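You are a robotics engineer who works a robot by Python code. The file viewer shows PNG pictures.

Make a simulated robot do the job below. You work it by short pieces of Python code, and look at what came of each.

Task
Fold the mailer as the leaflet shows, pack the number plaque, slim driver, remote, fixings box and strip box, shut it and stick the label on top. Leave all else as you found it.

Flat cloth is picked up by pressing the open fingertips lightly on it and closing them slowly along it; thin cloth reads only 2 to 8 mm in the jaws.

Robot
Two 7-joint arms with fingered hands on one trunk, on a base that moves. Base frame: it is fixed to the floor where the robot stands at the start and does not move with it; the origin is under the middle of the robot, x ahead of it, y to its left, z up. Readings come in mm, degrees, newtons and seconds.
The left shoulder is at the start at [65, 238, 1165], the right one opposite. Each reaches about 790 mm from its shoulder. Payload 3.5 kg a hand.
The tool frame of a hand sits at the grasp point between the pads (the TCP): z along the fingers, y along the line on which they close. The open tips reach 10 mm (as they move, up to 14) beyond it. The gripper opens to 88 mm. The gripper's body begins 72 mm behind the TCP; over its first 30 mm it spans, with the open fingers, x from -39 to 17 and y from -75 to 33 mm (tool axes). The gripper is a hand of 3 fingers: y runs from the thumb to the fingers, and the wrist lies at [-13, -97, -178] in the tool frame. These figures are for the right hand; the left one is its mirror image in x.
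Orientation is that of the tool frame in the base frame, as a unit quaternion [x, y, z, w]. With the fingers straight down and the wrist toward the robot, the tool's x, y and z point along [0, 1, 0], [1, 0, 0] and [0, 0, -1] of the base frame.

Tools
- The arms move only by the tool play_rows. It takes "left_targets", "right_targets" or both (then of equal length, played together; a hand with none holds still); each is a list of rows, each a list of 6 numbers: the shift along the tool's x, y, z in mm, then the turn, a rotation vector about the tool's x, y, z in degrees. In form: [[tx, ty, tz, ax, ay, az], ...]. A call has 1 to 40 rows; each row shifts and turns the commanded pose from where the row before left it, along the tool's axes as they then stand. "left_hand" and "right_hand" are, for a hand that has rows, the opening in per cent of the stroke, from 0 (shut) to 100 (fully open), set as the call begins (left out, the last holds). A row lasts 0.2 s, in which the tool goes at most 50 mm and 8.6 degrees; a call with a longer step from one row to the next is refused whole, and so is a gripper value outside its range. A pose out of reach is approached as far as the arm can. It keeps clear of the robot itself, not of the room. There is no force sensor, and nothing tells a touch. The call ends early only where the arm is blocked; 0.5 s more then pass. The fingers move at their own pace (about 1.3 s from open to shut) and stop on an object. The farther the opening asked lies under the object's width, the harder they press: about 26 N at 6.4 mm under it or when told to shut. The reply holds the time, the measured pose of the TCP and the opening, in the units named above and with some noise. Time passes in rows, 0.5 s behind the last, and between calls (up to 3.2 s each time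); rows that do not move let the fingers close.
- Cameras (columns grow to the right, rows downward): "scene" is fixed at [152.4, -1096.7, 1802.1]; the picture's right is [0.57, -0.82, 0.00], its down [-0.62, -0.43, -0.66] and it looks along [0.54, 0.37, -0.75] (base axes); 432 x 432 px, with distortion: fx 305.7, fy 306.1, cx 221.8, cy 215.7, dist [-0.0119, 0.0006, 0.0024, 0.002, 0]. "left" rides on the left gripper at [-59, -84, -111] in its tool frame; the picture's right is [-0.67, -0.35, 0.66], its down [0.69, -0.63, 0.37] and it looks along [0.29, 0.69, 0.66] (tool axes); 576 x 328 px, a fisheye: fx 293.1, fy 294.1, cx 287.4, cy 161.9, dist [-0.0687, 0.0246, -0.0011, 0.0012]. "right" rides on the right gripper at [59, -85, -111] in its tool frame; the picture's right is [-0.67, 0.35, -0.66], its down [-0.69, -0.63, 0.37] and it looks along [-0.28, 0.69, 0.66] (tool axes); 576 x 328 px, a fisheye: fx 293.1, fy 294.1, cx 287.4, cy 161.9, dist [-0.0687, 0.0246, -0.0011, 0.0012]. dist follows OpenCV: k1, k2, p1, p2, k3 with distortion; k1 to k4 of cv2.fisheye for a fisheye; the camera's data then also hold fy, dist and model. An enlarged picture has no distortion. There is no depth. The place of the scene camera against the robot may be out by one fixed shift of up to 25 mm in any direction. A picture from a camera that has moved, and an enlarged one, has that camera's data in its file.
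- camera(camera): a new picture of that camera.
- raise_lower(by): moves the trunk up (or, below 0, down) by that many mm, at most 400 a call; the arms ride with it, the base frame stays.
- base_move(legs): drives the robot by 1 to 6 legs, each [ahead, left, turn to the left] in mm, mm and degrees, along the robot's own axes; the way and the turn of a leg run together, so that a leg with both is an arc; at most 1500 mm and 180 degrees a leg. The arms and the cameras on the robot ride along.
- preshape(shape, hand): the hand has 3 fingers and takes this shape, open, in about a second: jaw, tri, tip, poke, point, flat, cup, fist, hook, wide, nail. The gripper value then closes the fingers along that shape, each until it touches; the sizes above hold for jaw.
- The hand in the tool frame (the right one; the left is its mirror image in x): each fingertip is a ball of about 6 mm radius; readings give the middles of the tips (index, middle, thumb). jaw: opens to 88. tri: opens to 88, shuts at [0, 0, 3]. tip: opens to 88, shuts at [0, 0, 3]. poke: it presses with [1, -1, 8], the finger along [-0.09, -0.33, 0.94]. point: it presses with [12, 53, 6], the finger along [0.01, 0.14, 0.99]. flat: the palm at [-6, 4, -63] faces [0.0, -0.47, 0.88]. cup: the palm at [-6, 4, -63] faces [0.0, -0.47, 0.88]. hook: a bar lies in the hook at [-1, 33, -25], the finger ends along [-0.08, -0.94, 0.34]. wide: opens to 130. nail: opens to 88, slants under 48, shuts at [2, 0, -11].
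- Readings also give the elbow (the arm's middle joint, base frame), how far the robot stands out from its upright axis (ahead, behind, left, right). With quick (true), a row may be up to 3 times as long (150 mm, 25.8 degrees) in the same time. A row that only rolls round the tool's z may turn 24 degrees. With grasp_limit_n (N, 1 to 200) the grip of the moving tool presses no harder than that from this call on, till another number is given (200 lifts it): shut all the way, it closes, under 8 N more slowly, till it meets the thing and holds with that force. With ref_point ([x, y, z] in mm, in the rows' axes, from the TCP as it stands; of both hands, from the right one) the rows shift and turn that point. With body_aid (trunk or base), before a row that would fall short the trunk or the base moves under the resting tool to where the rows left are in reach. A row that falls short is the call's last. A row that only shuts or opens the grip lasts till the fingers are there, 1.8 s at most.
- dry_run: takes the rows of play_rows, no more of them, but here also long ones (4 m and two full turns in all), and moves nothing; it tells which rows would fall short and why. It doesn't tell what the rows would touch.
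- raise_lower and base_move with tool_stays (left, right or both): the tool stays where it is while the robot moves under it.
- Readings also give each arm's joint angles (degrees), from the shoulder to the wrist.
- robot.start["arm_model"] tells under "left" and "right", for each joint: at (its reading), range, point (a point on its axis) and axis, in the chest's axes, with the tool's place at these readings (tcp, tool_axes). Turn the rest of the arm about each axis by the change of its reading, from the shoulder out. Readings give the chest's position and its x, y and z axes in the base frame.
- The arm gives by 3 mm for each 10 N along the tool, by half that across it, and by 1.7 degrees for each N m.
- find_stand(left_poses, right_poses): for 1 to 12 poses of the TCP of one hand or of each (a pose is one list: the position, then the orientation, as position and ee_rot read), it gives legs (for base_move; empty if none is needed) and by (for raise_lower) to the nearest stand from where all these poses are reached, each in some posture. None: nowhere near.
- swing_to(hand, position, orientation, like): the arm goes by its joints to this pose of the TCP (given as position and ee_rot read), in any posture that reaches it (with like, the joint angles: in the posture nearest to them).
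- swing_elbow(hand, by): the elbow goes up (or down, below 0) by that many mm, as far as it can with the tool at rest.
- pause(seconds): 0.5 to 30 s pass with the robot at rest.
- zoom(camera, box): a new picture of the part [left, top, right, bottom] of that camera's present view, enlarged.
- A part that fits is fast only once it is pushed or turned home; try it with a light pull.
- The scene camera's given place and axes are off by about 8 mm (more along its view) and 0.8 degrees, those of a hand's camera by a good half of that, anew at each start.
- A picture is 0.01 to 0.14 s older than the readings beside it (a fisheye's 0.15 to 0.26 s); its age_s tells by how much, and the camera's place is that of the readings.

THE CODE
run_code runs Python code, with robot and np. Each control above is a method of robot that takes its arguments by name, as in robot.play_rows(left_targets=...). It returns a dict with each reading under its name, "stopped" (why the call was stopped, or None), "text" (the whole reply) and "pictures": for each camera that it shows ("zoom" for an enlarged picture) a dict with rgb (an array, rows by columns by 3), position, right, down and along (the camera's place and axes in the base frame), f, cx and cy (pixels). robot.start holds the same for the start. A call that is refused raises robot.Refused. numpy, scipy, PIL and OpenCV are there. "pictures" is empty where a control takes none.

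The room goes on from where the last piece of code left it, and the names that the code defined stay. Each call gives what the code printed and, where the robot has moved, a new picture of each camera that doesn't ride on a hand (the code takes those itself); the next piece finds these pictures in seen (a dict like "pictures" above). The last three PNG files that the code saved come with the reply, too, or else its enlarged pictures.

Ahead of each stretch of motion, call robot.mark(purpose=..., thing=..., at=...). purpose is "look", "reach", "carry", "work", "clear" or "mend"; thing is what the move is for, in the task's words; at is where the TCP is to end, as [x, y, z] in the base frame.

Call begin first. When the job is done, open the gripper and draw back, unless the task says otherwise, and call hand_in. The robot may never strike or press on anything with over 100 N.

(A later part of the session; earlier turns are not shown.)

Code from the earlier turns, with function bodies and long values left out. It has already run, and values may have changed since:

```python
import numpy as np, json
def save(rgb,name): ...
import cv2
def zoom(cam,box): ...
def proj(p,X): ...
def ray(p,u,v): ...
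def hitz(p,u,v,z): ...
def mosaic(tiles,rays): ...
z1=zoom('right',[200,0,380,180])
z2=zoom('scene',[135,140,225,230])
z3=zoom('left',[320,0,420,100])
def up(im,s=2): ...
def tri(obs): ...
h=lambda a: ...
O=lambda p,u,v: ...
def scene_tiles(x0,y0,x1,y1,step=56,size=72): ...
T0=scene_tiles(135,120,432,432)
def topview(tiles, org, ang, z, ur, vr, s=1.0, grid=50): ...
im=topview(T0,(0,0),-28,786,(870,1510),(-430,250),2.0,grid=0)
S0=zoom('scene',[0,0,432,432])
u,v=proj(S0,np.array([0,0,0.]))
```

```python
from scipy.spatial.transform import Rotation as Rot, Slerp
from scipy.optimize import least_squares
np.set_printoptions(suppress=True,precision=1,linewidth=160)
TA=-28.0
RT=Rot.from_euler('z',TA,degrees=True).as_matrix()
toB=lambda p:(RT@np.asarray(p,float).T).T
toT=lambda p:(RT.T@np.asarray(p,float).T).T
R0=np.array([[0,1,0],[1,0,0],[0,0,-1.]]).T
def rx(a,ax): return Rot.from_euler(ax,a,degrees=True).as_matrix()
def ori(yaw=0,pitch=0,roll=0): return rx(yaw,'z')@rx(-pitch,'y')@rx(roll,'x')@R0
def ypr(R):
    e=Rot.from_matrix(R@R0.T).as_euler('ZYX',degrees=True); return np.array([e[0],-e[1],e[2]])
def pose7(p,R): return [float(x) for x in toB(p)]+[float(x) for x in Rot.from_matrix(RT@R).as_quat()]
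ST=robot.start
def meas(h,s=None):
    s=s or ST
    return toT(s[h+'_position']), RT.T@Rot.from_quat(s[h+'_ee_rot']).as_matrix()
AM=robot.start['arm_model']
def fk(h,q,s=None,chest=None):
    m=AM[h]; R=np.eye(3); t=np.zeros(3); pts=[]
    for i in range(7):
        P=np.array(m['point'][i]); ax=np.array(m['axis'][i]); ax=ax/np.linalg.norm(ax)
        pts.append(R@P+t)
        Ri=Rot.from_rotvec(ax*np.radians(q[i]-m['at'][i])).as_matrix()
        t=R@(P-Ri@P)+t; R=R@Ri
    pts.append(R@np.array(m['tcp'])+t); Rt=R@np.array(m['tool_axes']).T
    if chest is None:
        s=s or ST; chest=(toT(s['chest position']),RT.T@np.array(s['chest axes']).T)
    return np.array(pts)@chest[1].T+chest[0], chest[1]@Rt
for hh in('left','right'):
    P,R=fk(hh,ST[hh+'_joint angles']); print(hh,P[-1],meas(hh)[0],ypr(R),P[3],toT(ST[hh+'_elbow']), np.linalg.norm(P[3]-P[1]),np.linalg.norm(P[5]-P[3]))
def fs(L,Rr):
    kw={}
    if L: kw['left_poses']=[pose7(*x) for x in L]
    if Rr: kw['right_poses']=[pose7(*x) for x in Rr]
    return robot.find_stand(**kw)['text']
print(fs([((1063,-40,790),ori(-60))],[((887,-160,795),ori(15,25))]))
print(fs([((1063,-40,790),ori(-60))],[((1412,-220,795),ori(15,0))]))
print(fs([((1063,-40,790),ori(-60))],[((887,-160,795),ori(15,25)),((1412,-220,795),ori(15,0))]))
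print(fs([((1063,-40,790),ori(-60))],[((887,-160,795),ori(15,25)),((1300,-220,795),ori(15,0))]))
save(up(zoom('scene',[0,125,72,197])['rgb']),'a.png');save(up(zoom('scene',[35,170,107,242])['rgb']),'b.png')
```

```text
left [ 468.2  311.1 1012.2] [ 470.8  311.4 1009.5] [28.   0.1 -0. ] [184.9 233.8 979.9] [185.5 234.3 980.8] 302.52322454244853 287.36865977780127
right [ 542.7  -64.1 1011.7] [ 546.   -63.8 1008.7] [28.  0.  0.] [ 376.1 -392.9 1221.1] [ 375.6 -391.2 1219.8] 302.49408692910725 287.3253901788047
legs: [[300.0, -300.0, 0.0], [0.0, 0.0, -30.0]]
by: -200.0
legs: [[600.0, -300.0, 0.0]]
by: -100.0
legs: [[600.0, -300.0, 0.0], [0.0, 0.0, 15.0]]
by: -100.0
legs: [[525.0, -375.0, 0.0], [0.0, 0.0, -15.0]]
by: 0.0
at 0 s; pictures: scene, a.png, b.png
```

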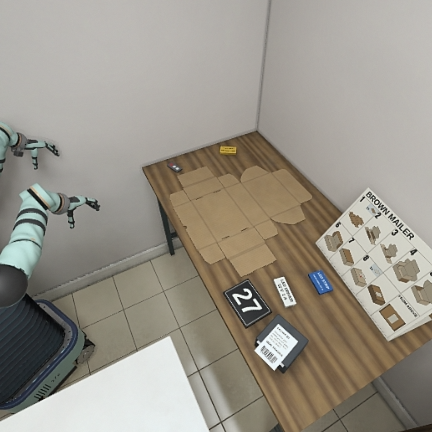

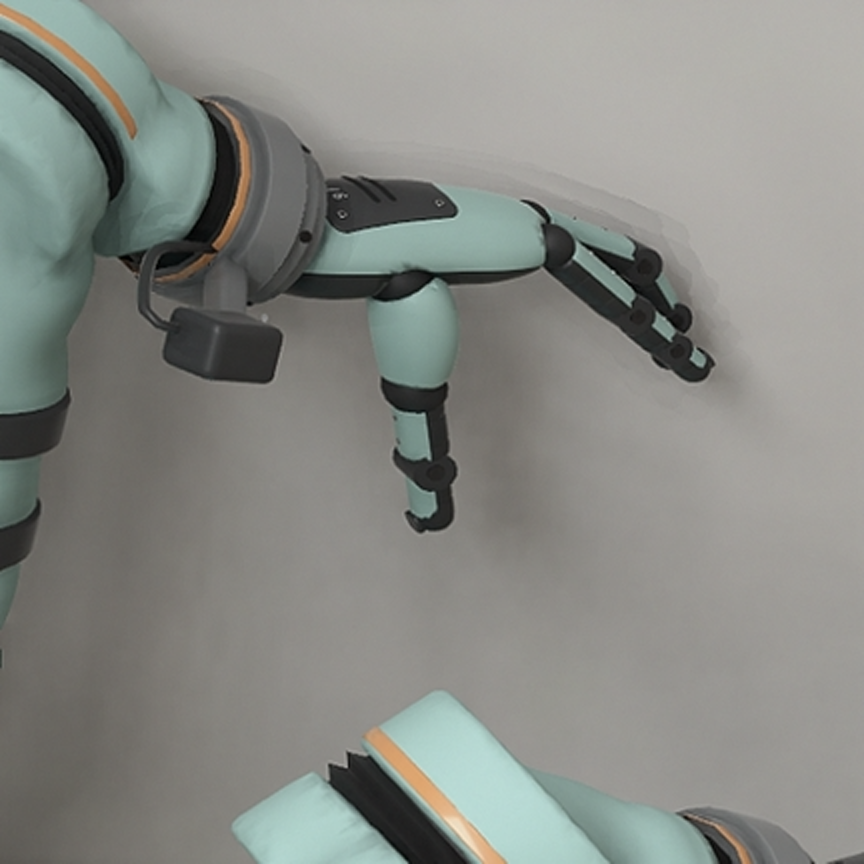

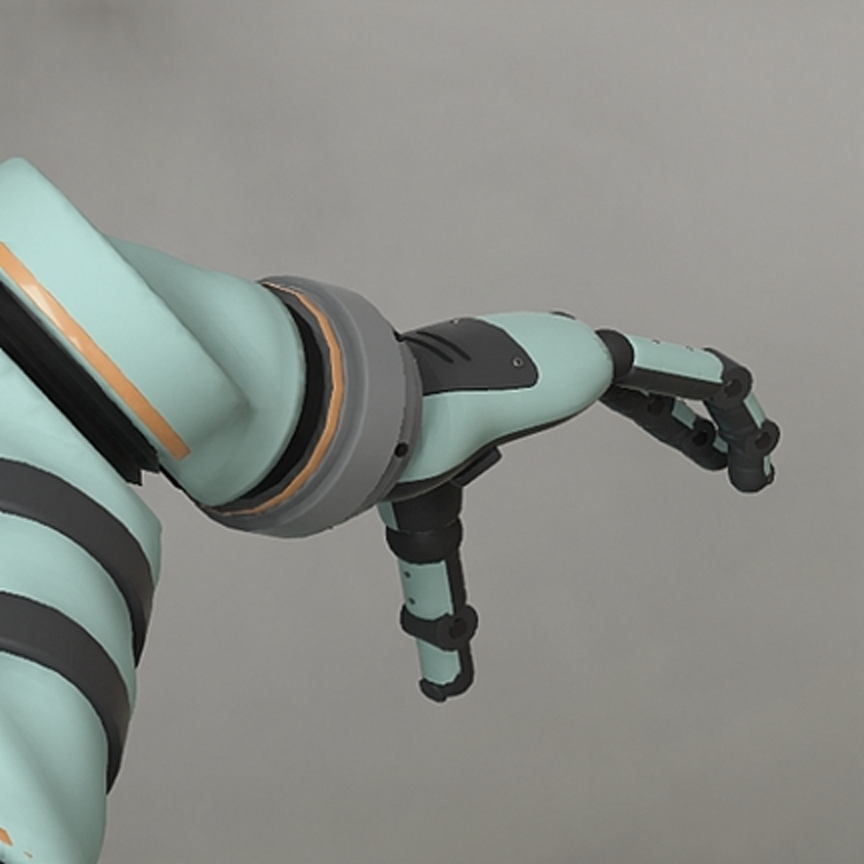

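```python
za=zoom('right',[205,255,275,325]); zb=zoom('right',[275,125,345,195])
save(za['rgb'],'a.png');save(zb['rgb'],'b.png')
p,R=meas('right')
for t in ST['right_fingertips']:
    X=toB(p+R@np.array(t)); print(t,proj(za,X),proj(zb,X), np.linalg.norm(X-za['position']),za['f'],zb['f'])
```

```text
[5.2, 48.9, 1.1] [ 699.8 -649.4] [216.9 212.8] 182.54469281239733 1747.6 2148.7
[-9.2, 50.1, 3.4] [ 776.5 -554.6] [311.2 329.4] 189.39531159970338 1747.6 2148.7
[0.0, -50.2, 1.1] [275.2 310.3] [-305.2 1392.7] 130.52922456462662 1747.6 2148.7
at 0 s; pictures: a.png, b.png
```

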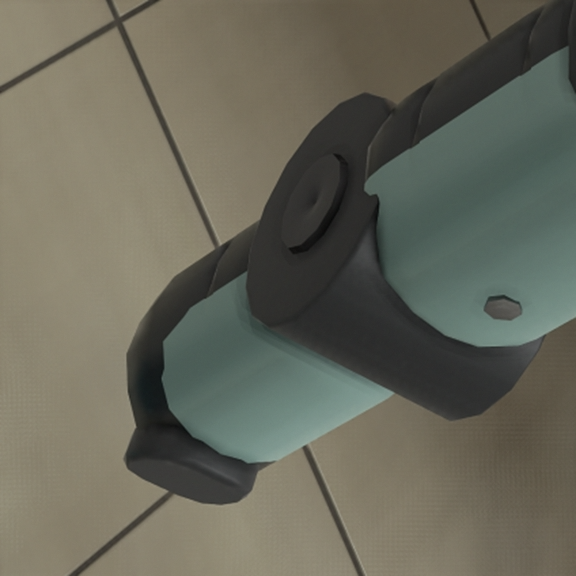

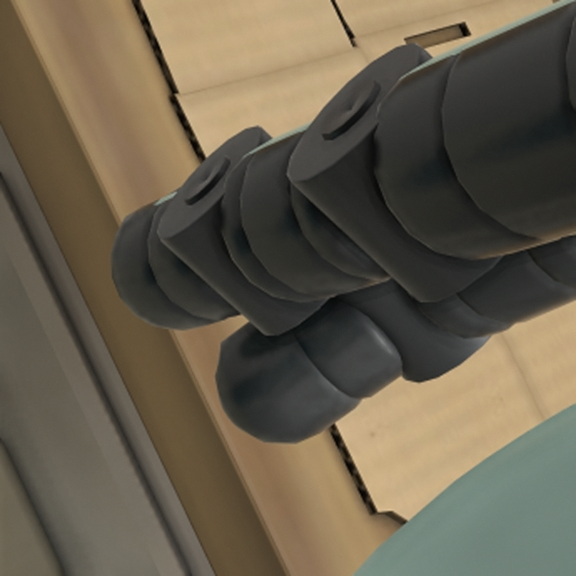

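```python
def rel(p0,Ra,p1,Rb):
    return [float(x) for x in Ra.T@(np.asarray(p1)-p0)]+[float(x) for x in np.degrees(Rot.from_matrix(Ra.T@Rb).as_rotvec())]
p,R=meas('right')
for x in (250,300,650,700,750,800,850):
    r=robot.dry_run(right_targets=[rel(p,R,toT([x,-150,795]),ori(28+15,0))])
    print(x,r['text'].replace('\n',' | ')[:500])
```

```text
250 right hand would fall short: row 1 (row 1: joint 4 at its end (1 is at the shoulder); short by 215.0 mm and 10.0 degrees; the last pose is in reach with the trunk moved by 50.0 mm; with body_aid the robot looks for a place from which the rows are in reach) | right fingertips at the last pose, as now bent (base frame): [[295.0, -132.0, 795.0], [300.0, -145.0, 794.0], [201.0, -163.0, 796.0]]
300 every row is in reach | right fingertips at the last pose, as now bent (base frame): [[345.0, -132.0, 795.0], [350.0, -145.0, 794.0], [251.0, -162.0, 796.0]]
650 every row is in reach | right fingertips at the last pose, as now bent (base frame): [[695.0, -131.0, 796.0], [700.0, -144.0, 795.0], [601.0, -162.0, 797.0]]
700 every row is in reach | right fingertips at the last pose, as now bent (base frame): [[745.0, -131.0, 796.0], [750.0, -144.0, 795.0], [651.0, -162.0, 797.0]]
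750 right hand would fall short: row 1 (row 1: the arm is stretched; short by 36.0 mm and 1.0 degrees; the last pose is in reach with the trunk moved by -150.0 mm; with body_aid the robot looks for a place from which the rows are in reach) | right fingertips at the last pose, as now bent (base frame): [[795.0, -131.0, 796.0], [800.0, -144.0, 795.0], [701.0, -162.0, 797.0]]
800 right hand would fall short: row 1 (row 1: the arm is stretched; short by 87.0 mm and 3.0 degrees; the last pose is in reach with the trunk moved by -200.0 mm; with body_aid the robot looks for a place from which the rows are in reach) | right fingertips at the last pose, as now bent (base frame): [[845.0, -131.0, 796.0], [850.0, -144.0, 795.0], [751.0, -162.0, 797.0]]
850 right hand would fall short: row 1 (row 1: the arm is stretched; short by 137.0 mm and 4.0 degrees; no clear posture reaches the last pose from here; it does with the base 100.0 mm ahead and 0.0 to the left and the trunk moved by -150.0; with body_aid the robot looks for a place from which the rows are in reach) | right fingertips at the last pose, as now bent (base frame): [[895.0, -131.0, 797.0], [900.0, -144.0, 796.0], [801.0, -161.0, 797.0]]
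at 0 s; pictures: scene
```

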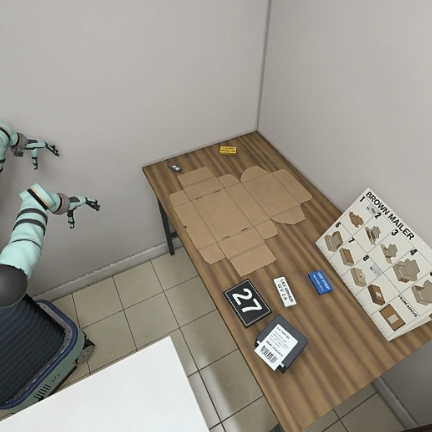

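```python
def show(s=None):
    s=s or ST
    if s.get('stopped'): print('STOPPED',s['stopped'])
    for hh in('left','right'):
        p,R=meas(hh,s)
        e=''
        if hh in CMD:
            e=' err(meas-cmd) %s %s'%(p-CMD[hh][0],np.degrees(Rot.from_matrix(R@CMD[hh][1].T).as_rotvec()))
        print(hh,p,ypr(R),'w',s[hh+'_gripper_width'],s[hh+'_shape'],e,'\n    elbow',toT(s[hh+'_elbow']),'q',s[hh+'_joint angles'])
    b=s['robot x, y, heading']; print('t',s['clock'],'base',toT([b[0],b[1],0])[:2],round(b[2]-TA,1),'chest',toT(s['chest position']),s['trunk travel left (down, up)'],s['stands out'])
CMD={}
def mark(purpose,thing,at): robot.mark(purpose=purpose,thing=thing,at=[round(float(x),1) for x in toB(at)])
mark('reach','mailer',[1012,-423,1009])
ST=robot.base_move(legs=[[522,-245,-28]])
show(); print(list(ST['pictures']))
cl=robot.camera(camera='left')['pictures']['left']; cr=robot.camera(camera='right')['pictures']['right']
save(up(cl['rgb']),'a.png');save(up(cr['rgb']),'b.png')
```

```text
left [1121.7  -52.2 1009.8] [ 0.4 -0.1  0.1] w 87.9 jaw  
    elbow [833.8  11.  979.5] q [56.8, -15.1, 3.9, 96.8, 29.1, -134.7, 58.6]
right [1013.4 -419.6 1009.4] [ 0.2 -0.2  0.1] w 87.4 jaw  
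    elbow [ 710.2 -631.6 1219.1] q [60.0, 96.9, -50.8, 130.1, 86.2, -72.0, 80.2]
t 3.9 base [ 561.3 -111.8] 0.2 chest [ 570.6 -112.  1160.7] [-239.0, 216.0] [626.0, 250.0, 316.0, 597.0]
[]
at 4 s; pictures: scene, a.png, b.png
```

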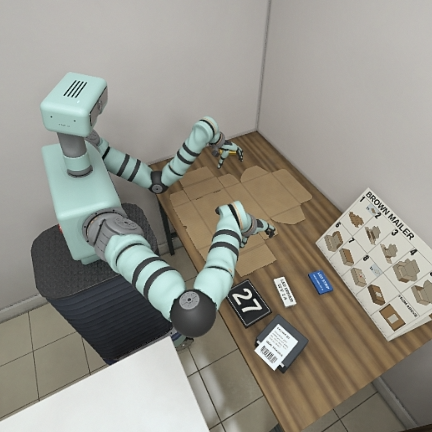

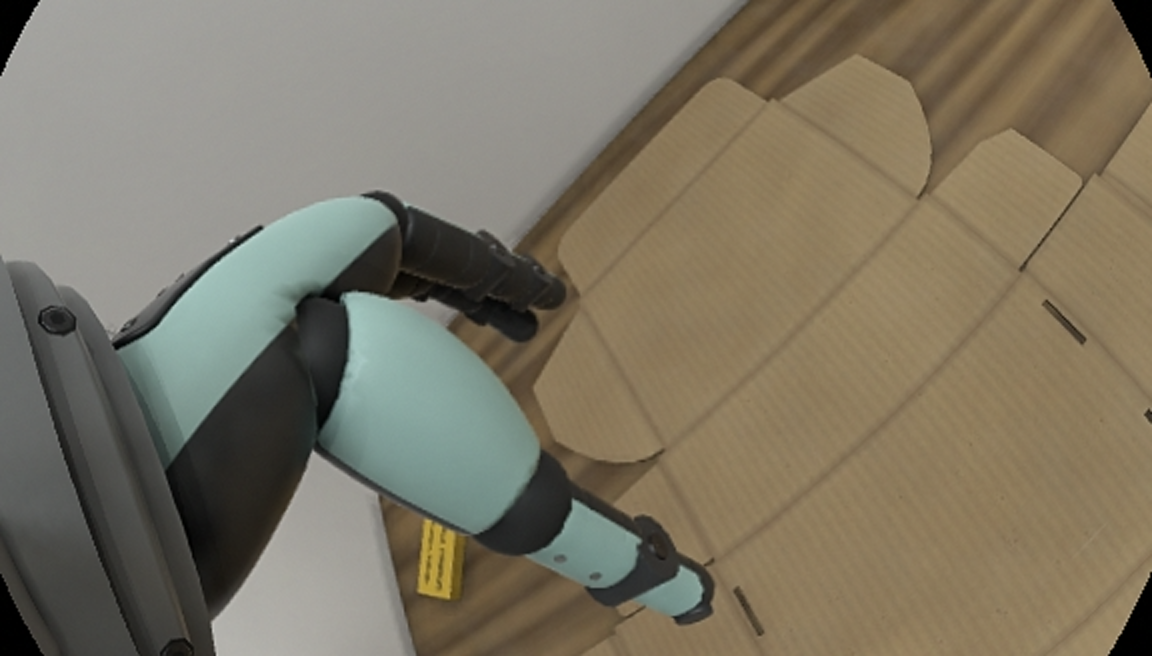

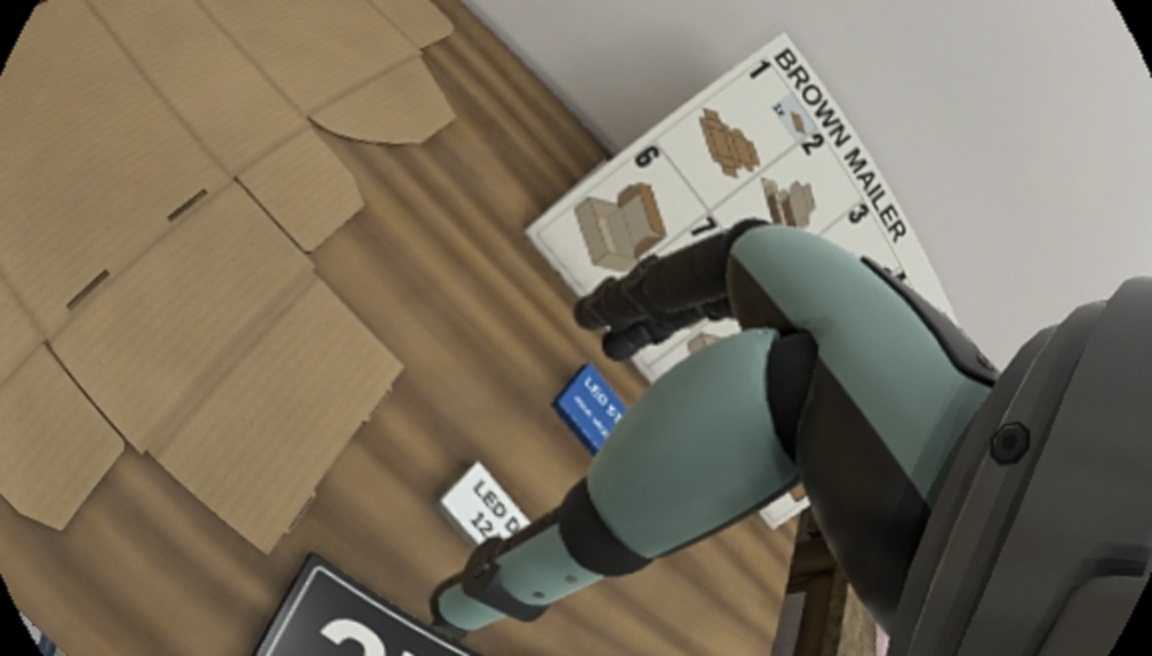

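```python
CAL={n:np.zeros(6) for n in('scene','left','right')}   # dt(mm, cam axes), dr(deg)
def camT(p,name,cal=None):
    c=CAL[name] if cal is None else cal
    R=RT.T@np.stack([p['right'],p['down'],p['along']],1); U_,_,V_=np.linalg.svd(R); R=U_@V_
    return toT(p['position'])+R@c[:3], R@Rot.from_rotvec(np.radians(c[3:])).as_matrix()
def pix(p,d):
    x,y,z=d[...,0],d[...,1],d[...,2]
    m=p.get('model')
    if m=='fisheye':
        r=np.hypot(x,y)+1e-9; th=np.arctan2(r,z); k=p['dist']; td=th*(1+k[0]*th**2+k[1]*th**4+k[2]*th**6+k[3]*th**8)
        return np.stack([p['f']*td*x/r+p['cx'],p['fy']*td*y/r+p['cy']],-1)
    zz=np.where(z>1e-6,z,1e-6);a=x/zz;b=y/zz
    if m=='radial':
        k=p['dist'];r2=a*a+b*b;g=1+k[0]*r2+k[1]*r2*r2
        a,b=a*g+2*k[2]*a*b+k[3]*(r2+2*a*a),b*g+k[2]*(r2+2*b*b)+2*k[3]*a*b
    return np.stack([p['f']*a+p['cx'],p.get('fy',p['f'])*b+p['cy']],-1)
def unpix(p,u,v):
    a=(u-p['cx'])/p['f'];b=(v-p.get('cy'))/p.get('fy',p['f'])
    if p.get('model')=='fisheye':
        td=np.hypot(a,b);th=td;k=p['dist']
        for _ in range(20): th=td/(1+k[0]*th**2+k[1]*th**4+k[2]*th**6+k[3]*th**8)
        return np.array([np.sin(th)*a/td,np.sin(th)*b/td,np.cos(th)])
    d=np.array([a,b,1.]);return d/np.linalg.norm(d)
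def zm(cam,box):
    p=zoom(cam,box);p['name']=cam;return p
def shot(cam):
    p=robot.camera(camera=cam)['pictures'][cam];p['name']=cam;return p
def P2(p,X):
    c,R=camT(p,p['name']);return pix(p,(np.asarray(X,float)-c)@R)
def RAY(p,u,v):
    c,R=camT(p,p['name']);return c,R@unpix(p,u,v)
def HIT(p,u,v,z):
    c,d=RAY(p,u,v);return c+d*(z-c[2])/d[2]
def TRI(obs):
    A=np.zeros((3,3));b=np.zeros(3);rs=[RAY(*o) for o in obs]
    for c,d in rs: M=np.eye(3)-np.outer(d,d);A+=M;b+=M@c
    X=np.linalg.solve(A,b);return X,[round(float(np.linalg.norm(np.cross(X-c,d))),1) for c,d in rs]
def hand_tiles(cam):
    return [zm(cam,[x,y,x+176,y+176]) for y in(0,152) for x in(0,133,266,400)]
def warp(tiles,X):
    acc=np.zeros(X.shape[:2]+(3,));w=np.zeros(X.shape[:2])
    for t in tiles:
        q=P2(t,X).astype(np.float32);h_,w_=t['rgb'].shape[:2];q=np.clip(q,-1e4,1e4)
        ww=np.clip(np.minimum(np.minimum(q[...,0],w_-1-q[...,0]),np.minimum(q[...,1],h_-1-q[...,1])),0,30)
        if ww.max()<=0: continue
        im=cv2.remap(t['rgb'],q[...,0],q[...,1],cv2.INTER_LINEAR); ww=ww*(im.sum(-1)>0)
        acc+=im*ww[...,None];w+=ww
    return (acc/np.maximum(w,1e-6)[...,None]).astype(np.uint8)
def top(tiles,z,ur,vr,s=1.0,grid=0):
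    us=ur[1]-np.arange(int((ur[1]-ur[0])*s))/s;vs=vr[1]-np.arange(int((vr[1]-vr[0])*s))/s
    V,U=np.meshgrid(vs,us); im=warp(tiles,np.stack([U,V,np.full_like(U,z)],-1)).copy()
    if grid:
        for u in np.arange(np.ceil(ur[0]/grid)*grid,ur[1],grid):
            r_=int((ur[1]-u)*s); cv2.putText(im,str(int(u)),(2,r_-2),0,0.4,(255,255,0),1)
            for v in np.arange(np.ceil(vr[0]/grid)*grid,vr[1],grid): cv2.drawMarker(im,(int((vr[1]-v)*s),r_),(0,255,255),cv2.MARKER_CROSS,5,1)
        for v in np.arange(np.ceil(vr[0]/grid)*grid,vr[1],grid): cv2.putText(im,str(int(v)),(int((vr[1]-v)*s)-10,12),0,0.35,(255,255,0),1)
    return im
for t in T0: t['name']='scene'
z1['name']='right';z2['name']='scene';z3['name']='left'
TL1=hand_tiles('left');TR1=hand_tiles('right')
for n,T in(('a',TL1),('b',TR1),('c',[z1])): save(top(T,786,(840,1550),(-700,400),1.2,50),n+'.png')
```

```text
at 4 s; pictures: a.png, b.png, c.png
```

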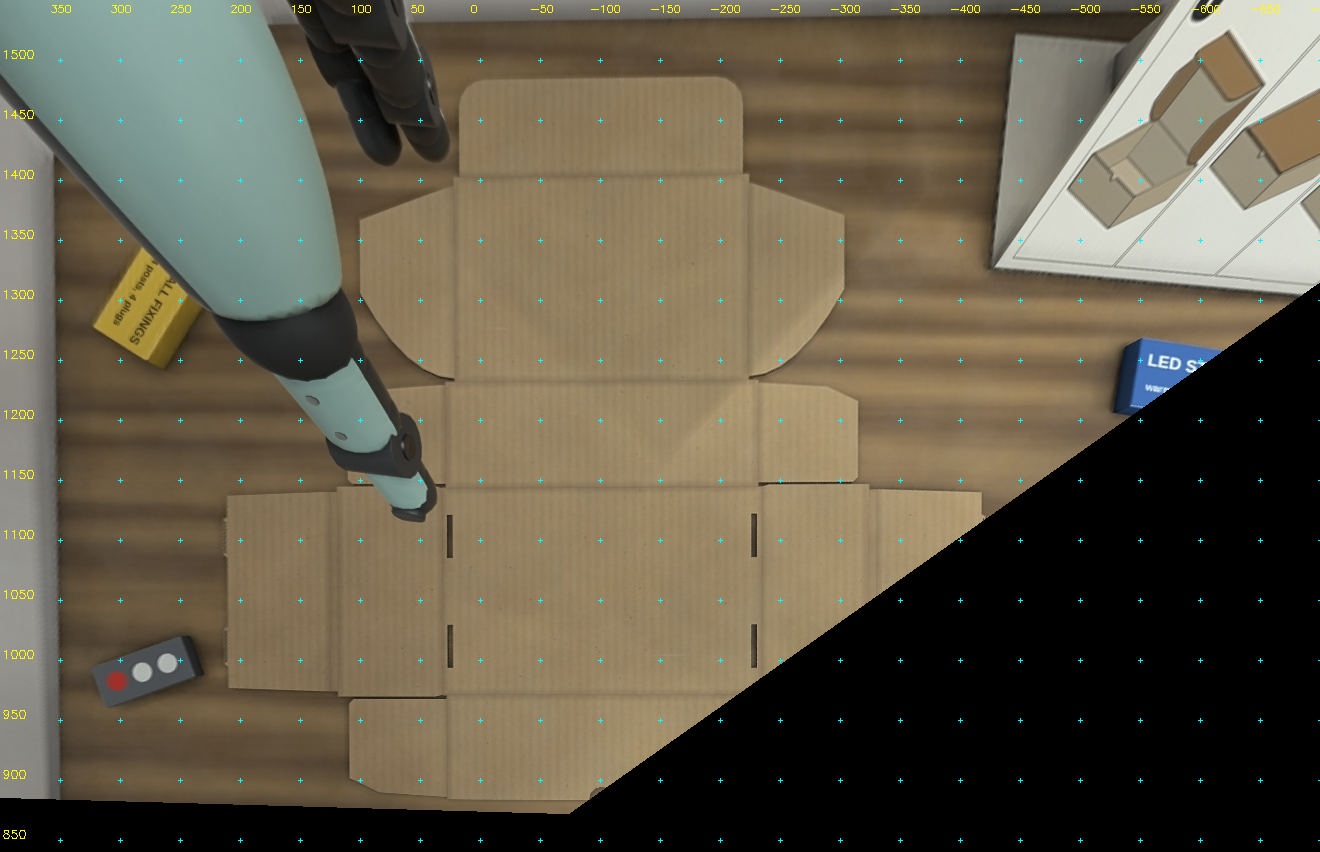

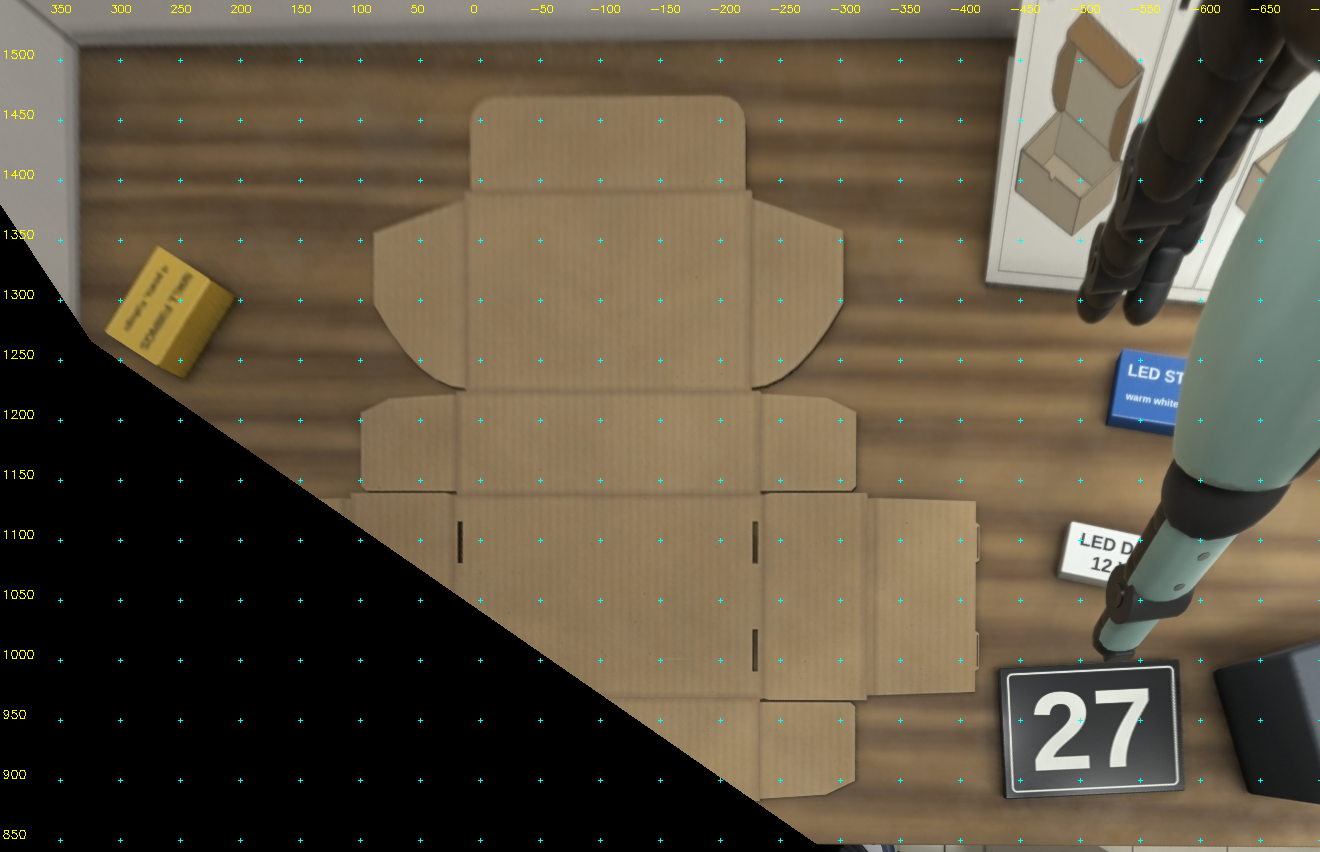

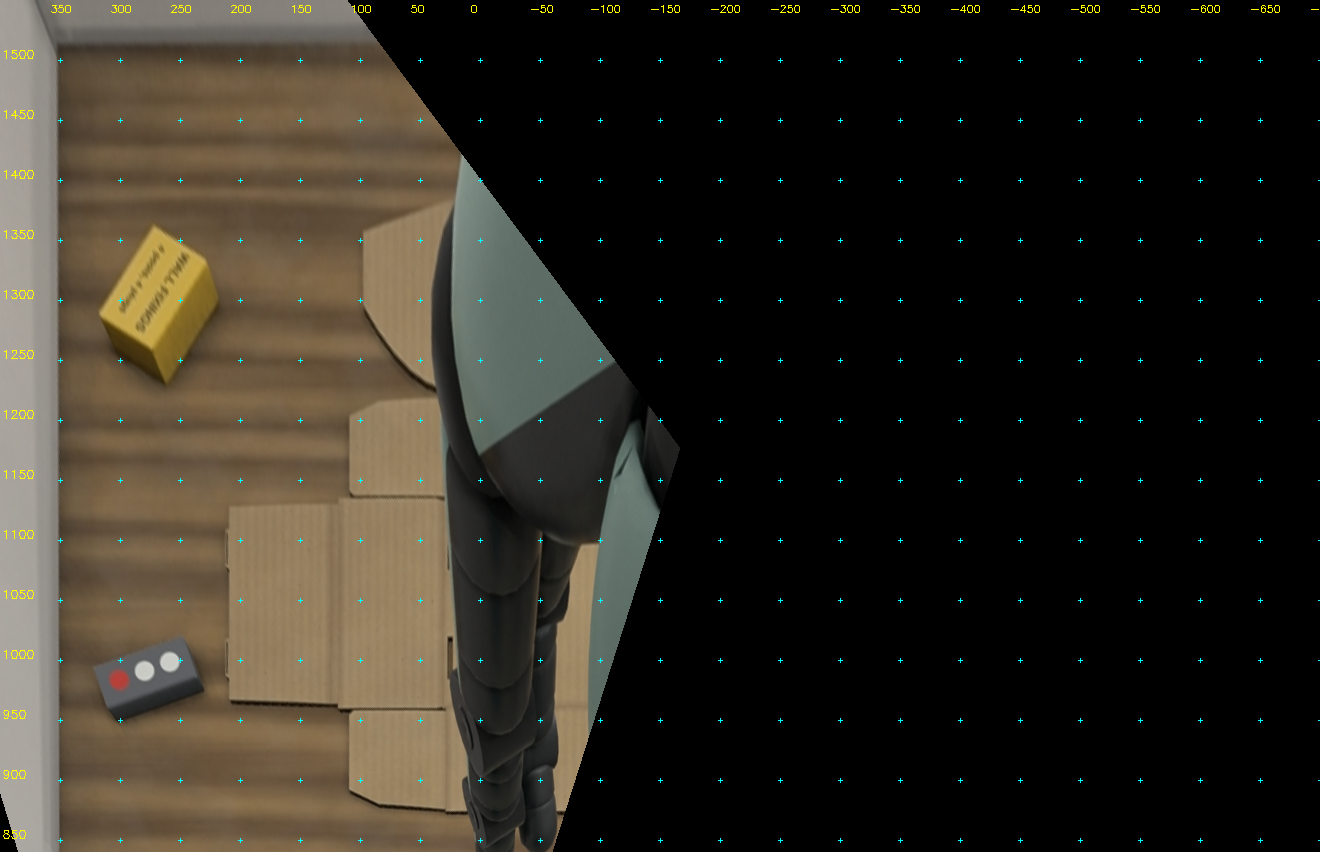

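```python
za['name']=zb['name']='right'; za_pose=meas('right',robot.start)
la=zm('left',[305,255,375,325]); lb=zm('left',[230,125,300,195])
def tipsT(h,s=None):
    s=s or ST; p,R=meas(h,s); return np.array([p+R@np.array(t) for t in s[h+'_fingertips']])
def dots(p,Xs,s=1,col=(255,0,0)):
    im=up(p['rgb'],s).copy() if s!=1 else p['rgb'].copy()
    for X in Xs:
        q=(P2(p,X)+0.5)*s-0.5
        if np.all(np.abs(q)<1e4): cv2.drawMarker(im,(int(round(q[0])),int(round(q[1]))),col,cv2.MARKER_CROSS,9,1)
    return im
save(np.hstack([dots(la,tipsT('left')),dots(lb,tipsT('left'))]),'a.png')
sa=zm('scene',[195,120,267,192]); sb=zm('scene',[225,195,297,267])
save(np.hstack([dots(sa,tipsT('left'),2),dots(sb,tipsT('right'),2)]),'b.png')
print(P2(la,tipsT('left')),P2(lb,tipsT('left')),P2(sa,tipsT('left'))*2,P2(sb,tipsT('right'))*2+[864,0])
```

```text
[[-160.6 -637. ]
 [-242.  -554.5]
 [ 253.8  320.4]] [[ 350.6  221.8]
 [ 249.4  324.3]
 [ 865.1 1410.7]] [[544.6 511.7]
 [528.8 490.1]
 [279.7 589. ]] [[1352.5  464.2]
 [1384.2  505. ]
 [1047.9  614.2]]
at 4 s; pictures: a.png, b.png
```

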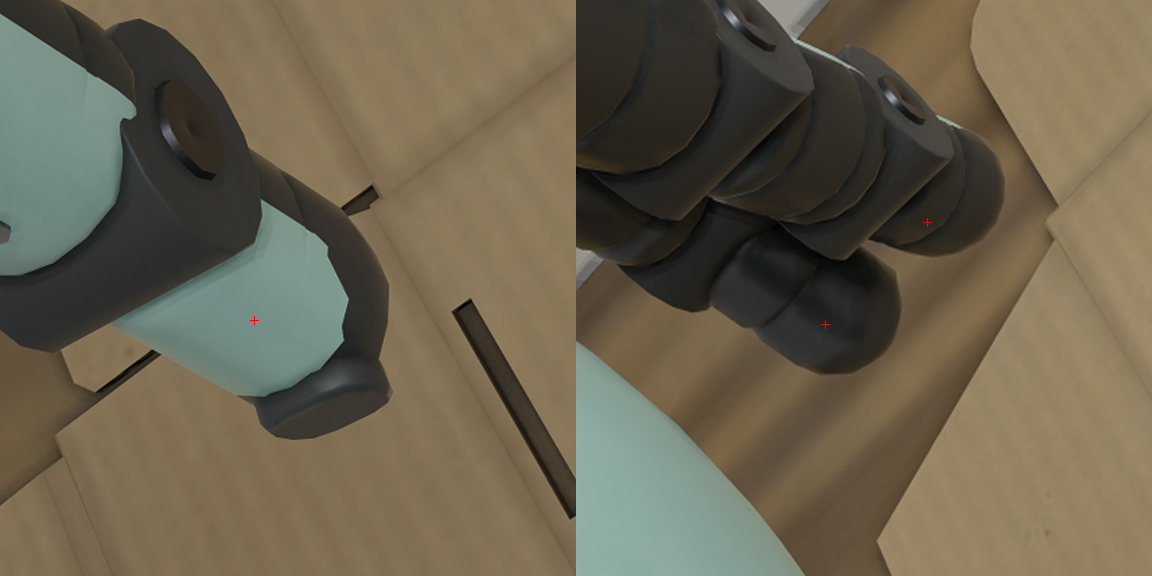

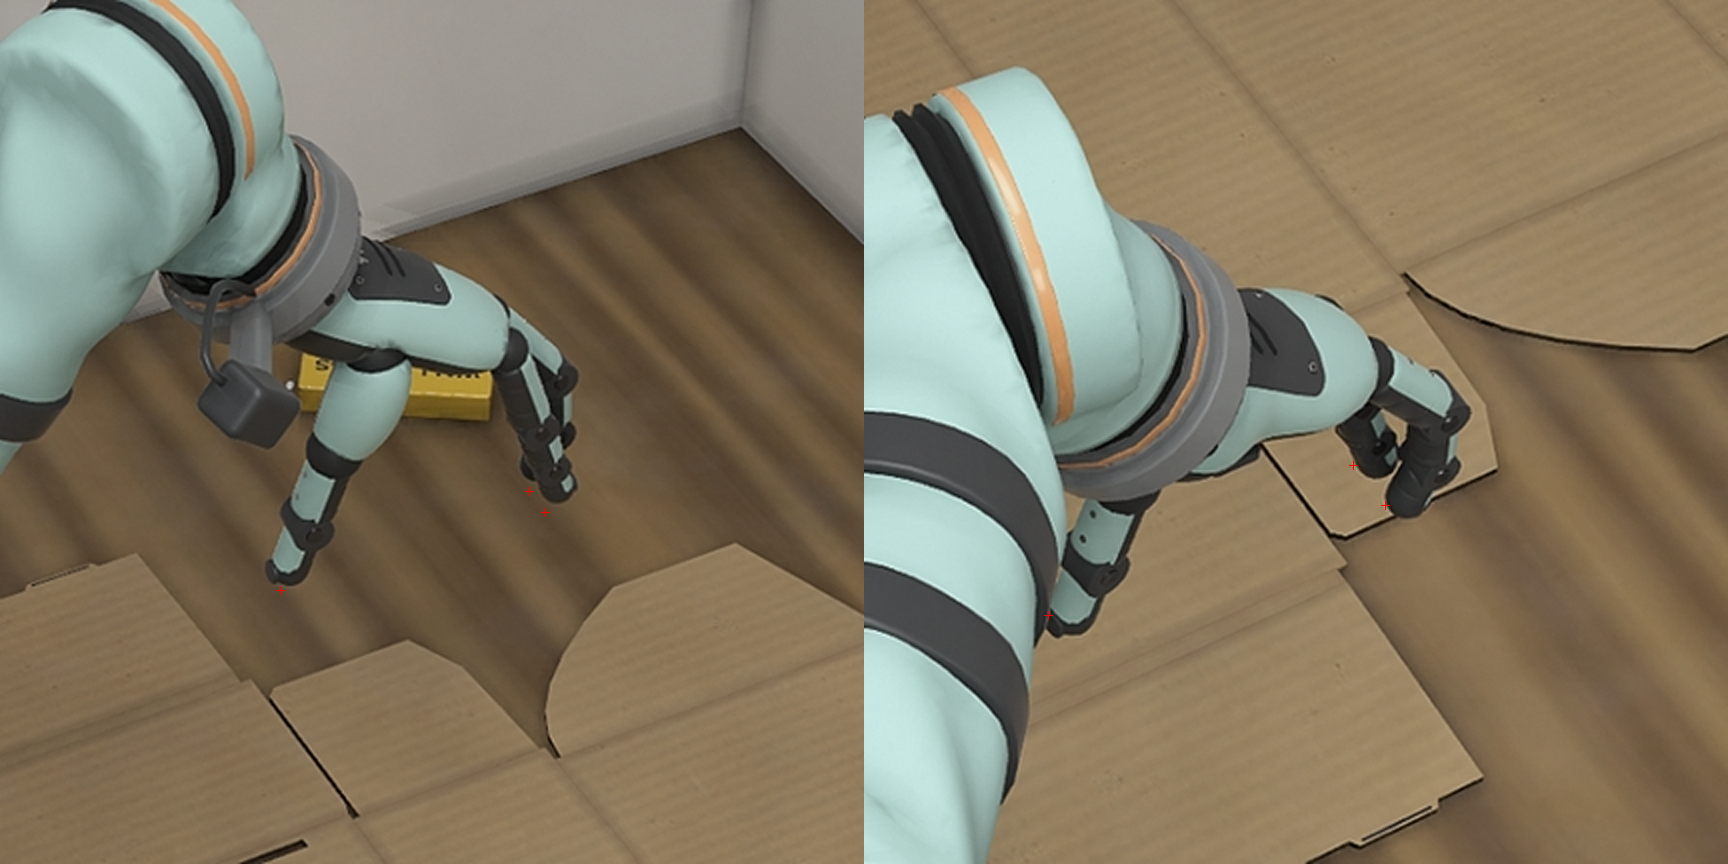

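```python
S0['name']='scene'
# observations: (camera dict, unit ray in camera frame, point name, sigma in rad)
OBS=[]
def camray_from_top(p,X):
    c,R=camT(p,p['name'],np.zeros(6));d=(np.array(X)-c)@R;return d/np.linalg.norm(d)
sc=lambda c,r:[1510-r/2,250-c/2,786]
hc=lambda c,r:[1550-r/1.2,400-c/1.2,786]
pts={'dL':((257,263),(360,219),(374,232),(364,231)),'dR':((1082,266),(844,214),(843,231),None),
'lL':((419,193),(454,177),(464,192),None),'lR':((921,195),(749,174),(752,190),None),
'btR':((1108,577),(858,401),(856,411),None),'sRB':((936,800),(754,535),(755,542),None),'sRF':((938,986),(754,646),(755,650),None),
'sLB':((417.5,800),(449.5,536),(460,542),None),'sLF':((420,986),(450.5,646),None,None),
'iLB':((30,730),(227,496),None,(229,507)),'iLF':((35,1057),(228,687),None,(230,700)),
'iRB':((1315,730),(982,492),(975,502),None),'iRF':((1319,1056),None,(975,691),None),
'ftL':((248,1211),(350,777),None,(350,789)),'ftR':((1115,1210),None,(854,781),None),
'oRB':((1129,716),(869,484),(867,493),None),'oLB':((222,715),(337,487),(351,493),(339,499))}
for n,(a,b,c,d) in pts.items():
    OBS.append((S0,camray_from_top(S0,sc(*a)),n,0.0006))
    for q,p in((b,TL1[0]),(c,TR1[0]),(d,z1)):
        if q: OBS.append((p,camray_from_top(p,hc(*q)),n,0.0018))
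FREE={'red':[(z1,h(476),h(264)),(z3,h(449),h(85)),(z2,h(350),h(237))],'corner':[(z1,h(131),h(83)),(z3,h(293),h(694)),(z2,h(68),h(264))]}
for n,l in FREE.items():
    for p,u,v in l: OBS.append((p,unpix(p,u,v),n,0.0015))
OBS.append((TL1[0],camray_from_top(TL1[0],hc(117,681)),'red',0.002))
KN=[]  # known points
def nomtips(hh,s):
    p,R=meas(hh,s);m=1 if hh=='right' else -1
    return np.array([p+R@np.array(t) for t in([5*m,49,1.6],[-9*m,50.2,3.2],[0,-50.1,1.3])])
tr0=nomtips('right',robot.start);tl0=nomtips('left',robot.start);tl=nomtips('left',ST);tr=nomtips('right',ST)
KN+=[(za,222,372,tr0[2],1.0),(zb,180,262,tr0[0],.7),(zb,282,376,tr0[1],.7),(la,295,308,tl[2],1.0),(lb,360,188,tl[0],.7),(lb,259,308,tl[1],.7)]
KN+=[(sa,h(289),h(568),tl[2],1.2),(sa,h(556),h(486),tl[0],1.2),(sb,h(510),h(459),tr[0],1.2),(sb,h(544),h(497),tr[1],1.2),(sb,h(208),h(614),tr[2],1.2)]
s1=zm('scene',[0,125,72,197]);s2=zm('scene',[35,170,107,242])
KN+=[(s1,h(434),h(512),tl0[2],1.2),(s1,h(692),h(364),tl0[0],1.2),(s2,h(447),h(680),tr0[2],1.2),(s2,h(750),h(472),tr0[1],1.2),(s2,h(708),h(452),tr0[0],1.2)]
names=list(pts)
def BA(zprior=None):
    x0=np.concatenate([np.zeros(18),[783],np.ravel([sc(*pts[n][0])[:2] for n in names]),[985,300,795],[850,360,780]])
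    def unpack(x):
        cal={'scene':x[:6],'left':x[6:12],'right':x[12:18]}
        X={n:np.array([x[19+2*i],x[20+2*i],x[18]]) for i,n in enumerate(names)};X['red']=x[-6:-3];X['corner']=x[-3:]
        return cal,X
    def f(x):
        cal,X=unpack(x);r=[]
        for p,d,n,s in OBS:
            c,R=camT(p,p['name'],cal[p['name']]);e=(X[n]-c)@R;r+=list(np.cross(e/np.linalg.norm(e),d)/s)
        for p,u,v,Xk,s in KN:
            c,R=camT(p,p['name'],cal[p['name']]);r+=list(np.cross((Xk-c)@R,unpix(p,u,v))/s)
        r+=list(x[:3]/15)+list(x[3:6]/0.7)+list(x[6:9]/3.5)+list(x[9:12]/0.4)+list(x[12:15]/3.5)+list(x[15:18]/0.4)
        r.append((X['corner'][2]-(x[18]-3))/1.0)
        if zprior: r.append((x[18]-zprior[0])/zprior[1])
        return np.array(r)
    s=least_squares(f,x0,loss='soft_l1');cal,X=unpack(s.x)
    C=np.linalg.inv(s.jac.T@s.jac)
    print('rms',np.sqrt(np.mean(s.fun**2)),'z',s.x[18],'+-',np.sqrt(C[18,18]))
    for k in cal: print(k,np.round(cal[k],2).tolist())
    return cal,X
cal,XP=BA()
for k,v in XP.items(): print(k,v)
```

```text
rms 0.34733817311422177 z 783.7718046683551 +- 1.046170946070109
scene [-10.68, -14.5, 8.72, -0.95, 0.36, 0.23]
left [-0.85, 1.28, 2.78, -0.29, -0.11, 0.52]
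right [3.84, -3.71, -1.98, 0.2, -0.37, 0.07]
dL [1368.2  105.4  783.8]
dR [1368.  -297.   783.8]
lL [1402.4   26.7  783.8]
lR [1402.4 -218.8  783.8]
btR [1214.3 -308.5  783.8]
sRB [1103.6 -222.7  783.8]
sRF [1011.4 -222.8  783.8]
sLB [1103.6   31.1  783.8]
sLF [1011.7   30.8  783.8]
iLB [1138.1  219.   783.8]
iLF [977.2 218.9 783.8]
iRB [1138.1 -410.   783.8]
iRF [ 976.8 -410.4  783.8]
ftL [901.2 116.2 783.8]
ftR [ 900.1 -308.2  783.8]
oRB [1145.3 -318.   783.8]
oLB [1145.3  125.7  783.8]
red [983.5 306.2 790.1]
corner [846.3 368.  780.5]
at 4 s; pictures: 105_zoom.png, 106_zoom.png
```

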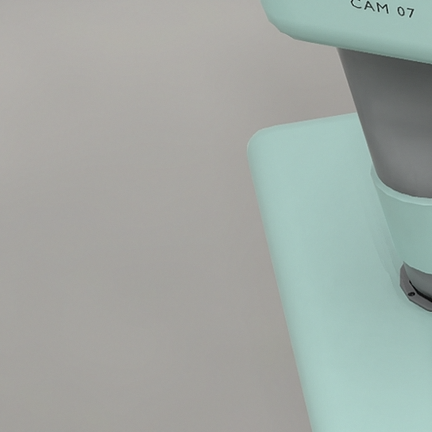

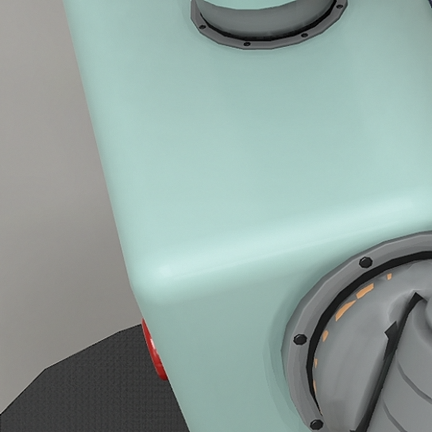

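```python
CAL.update(cal)
save(top(T0,783.8,(840,1500),(-440,260),2.0,20),'a.png')
save(top(TR1,783.8,(860,1160),(-440,-90),4.0,10),'b.png')
save(top(T0,783.8,(800,1550),(-900,400),1.2,50),'c.png')
```

```text
at 4 s; pictures: a.png, b.png, c.png
```

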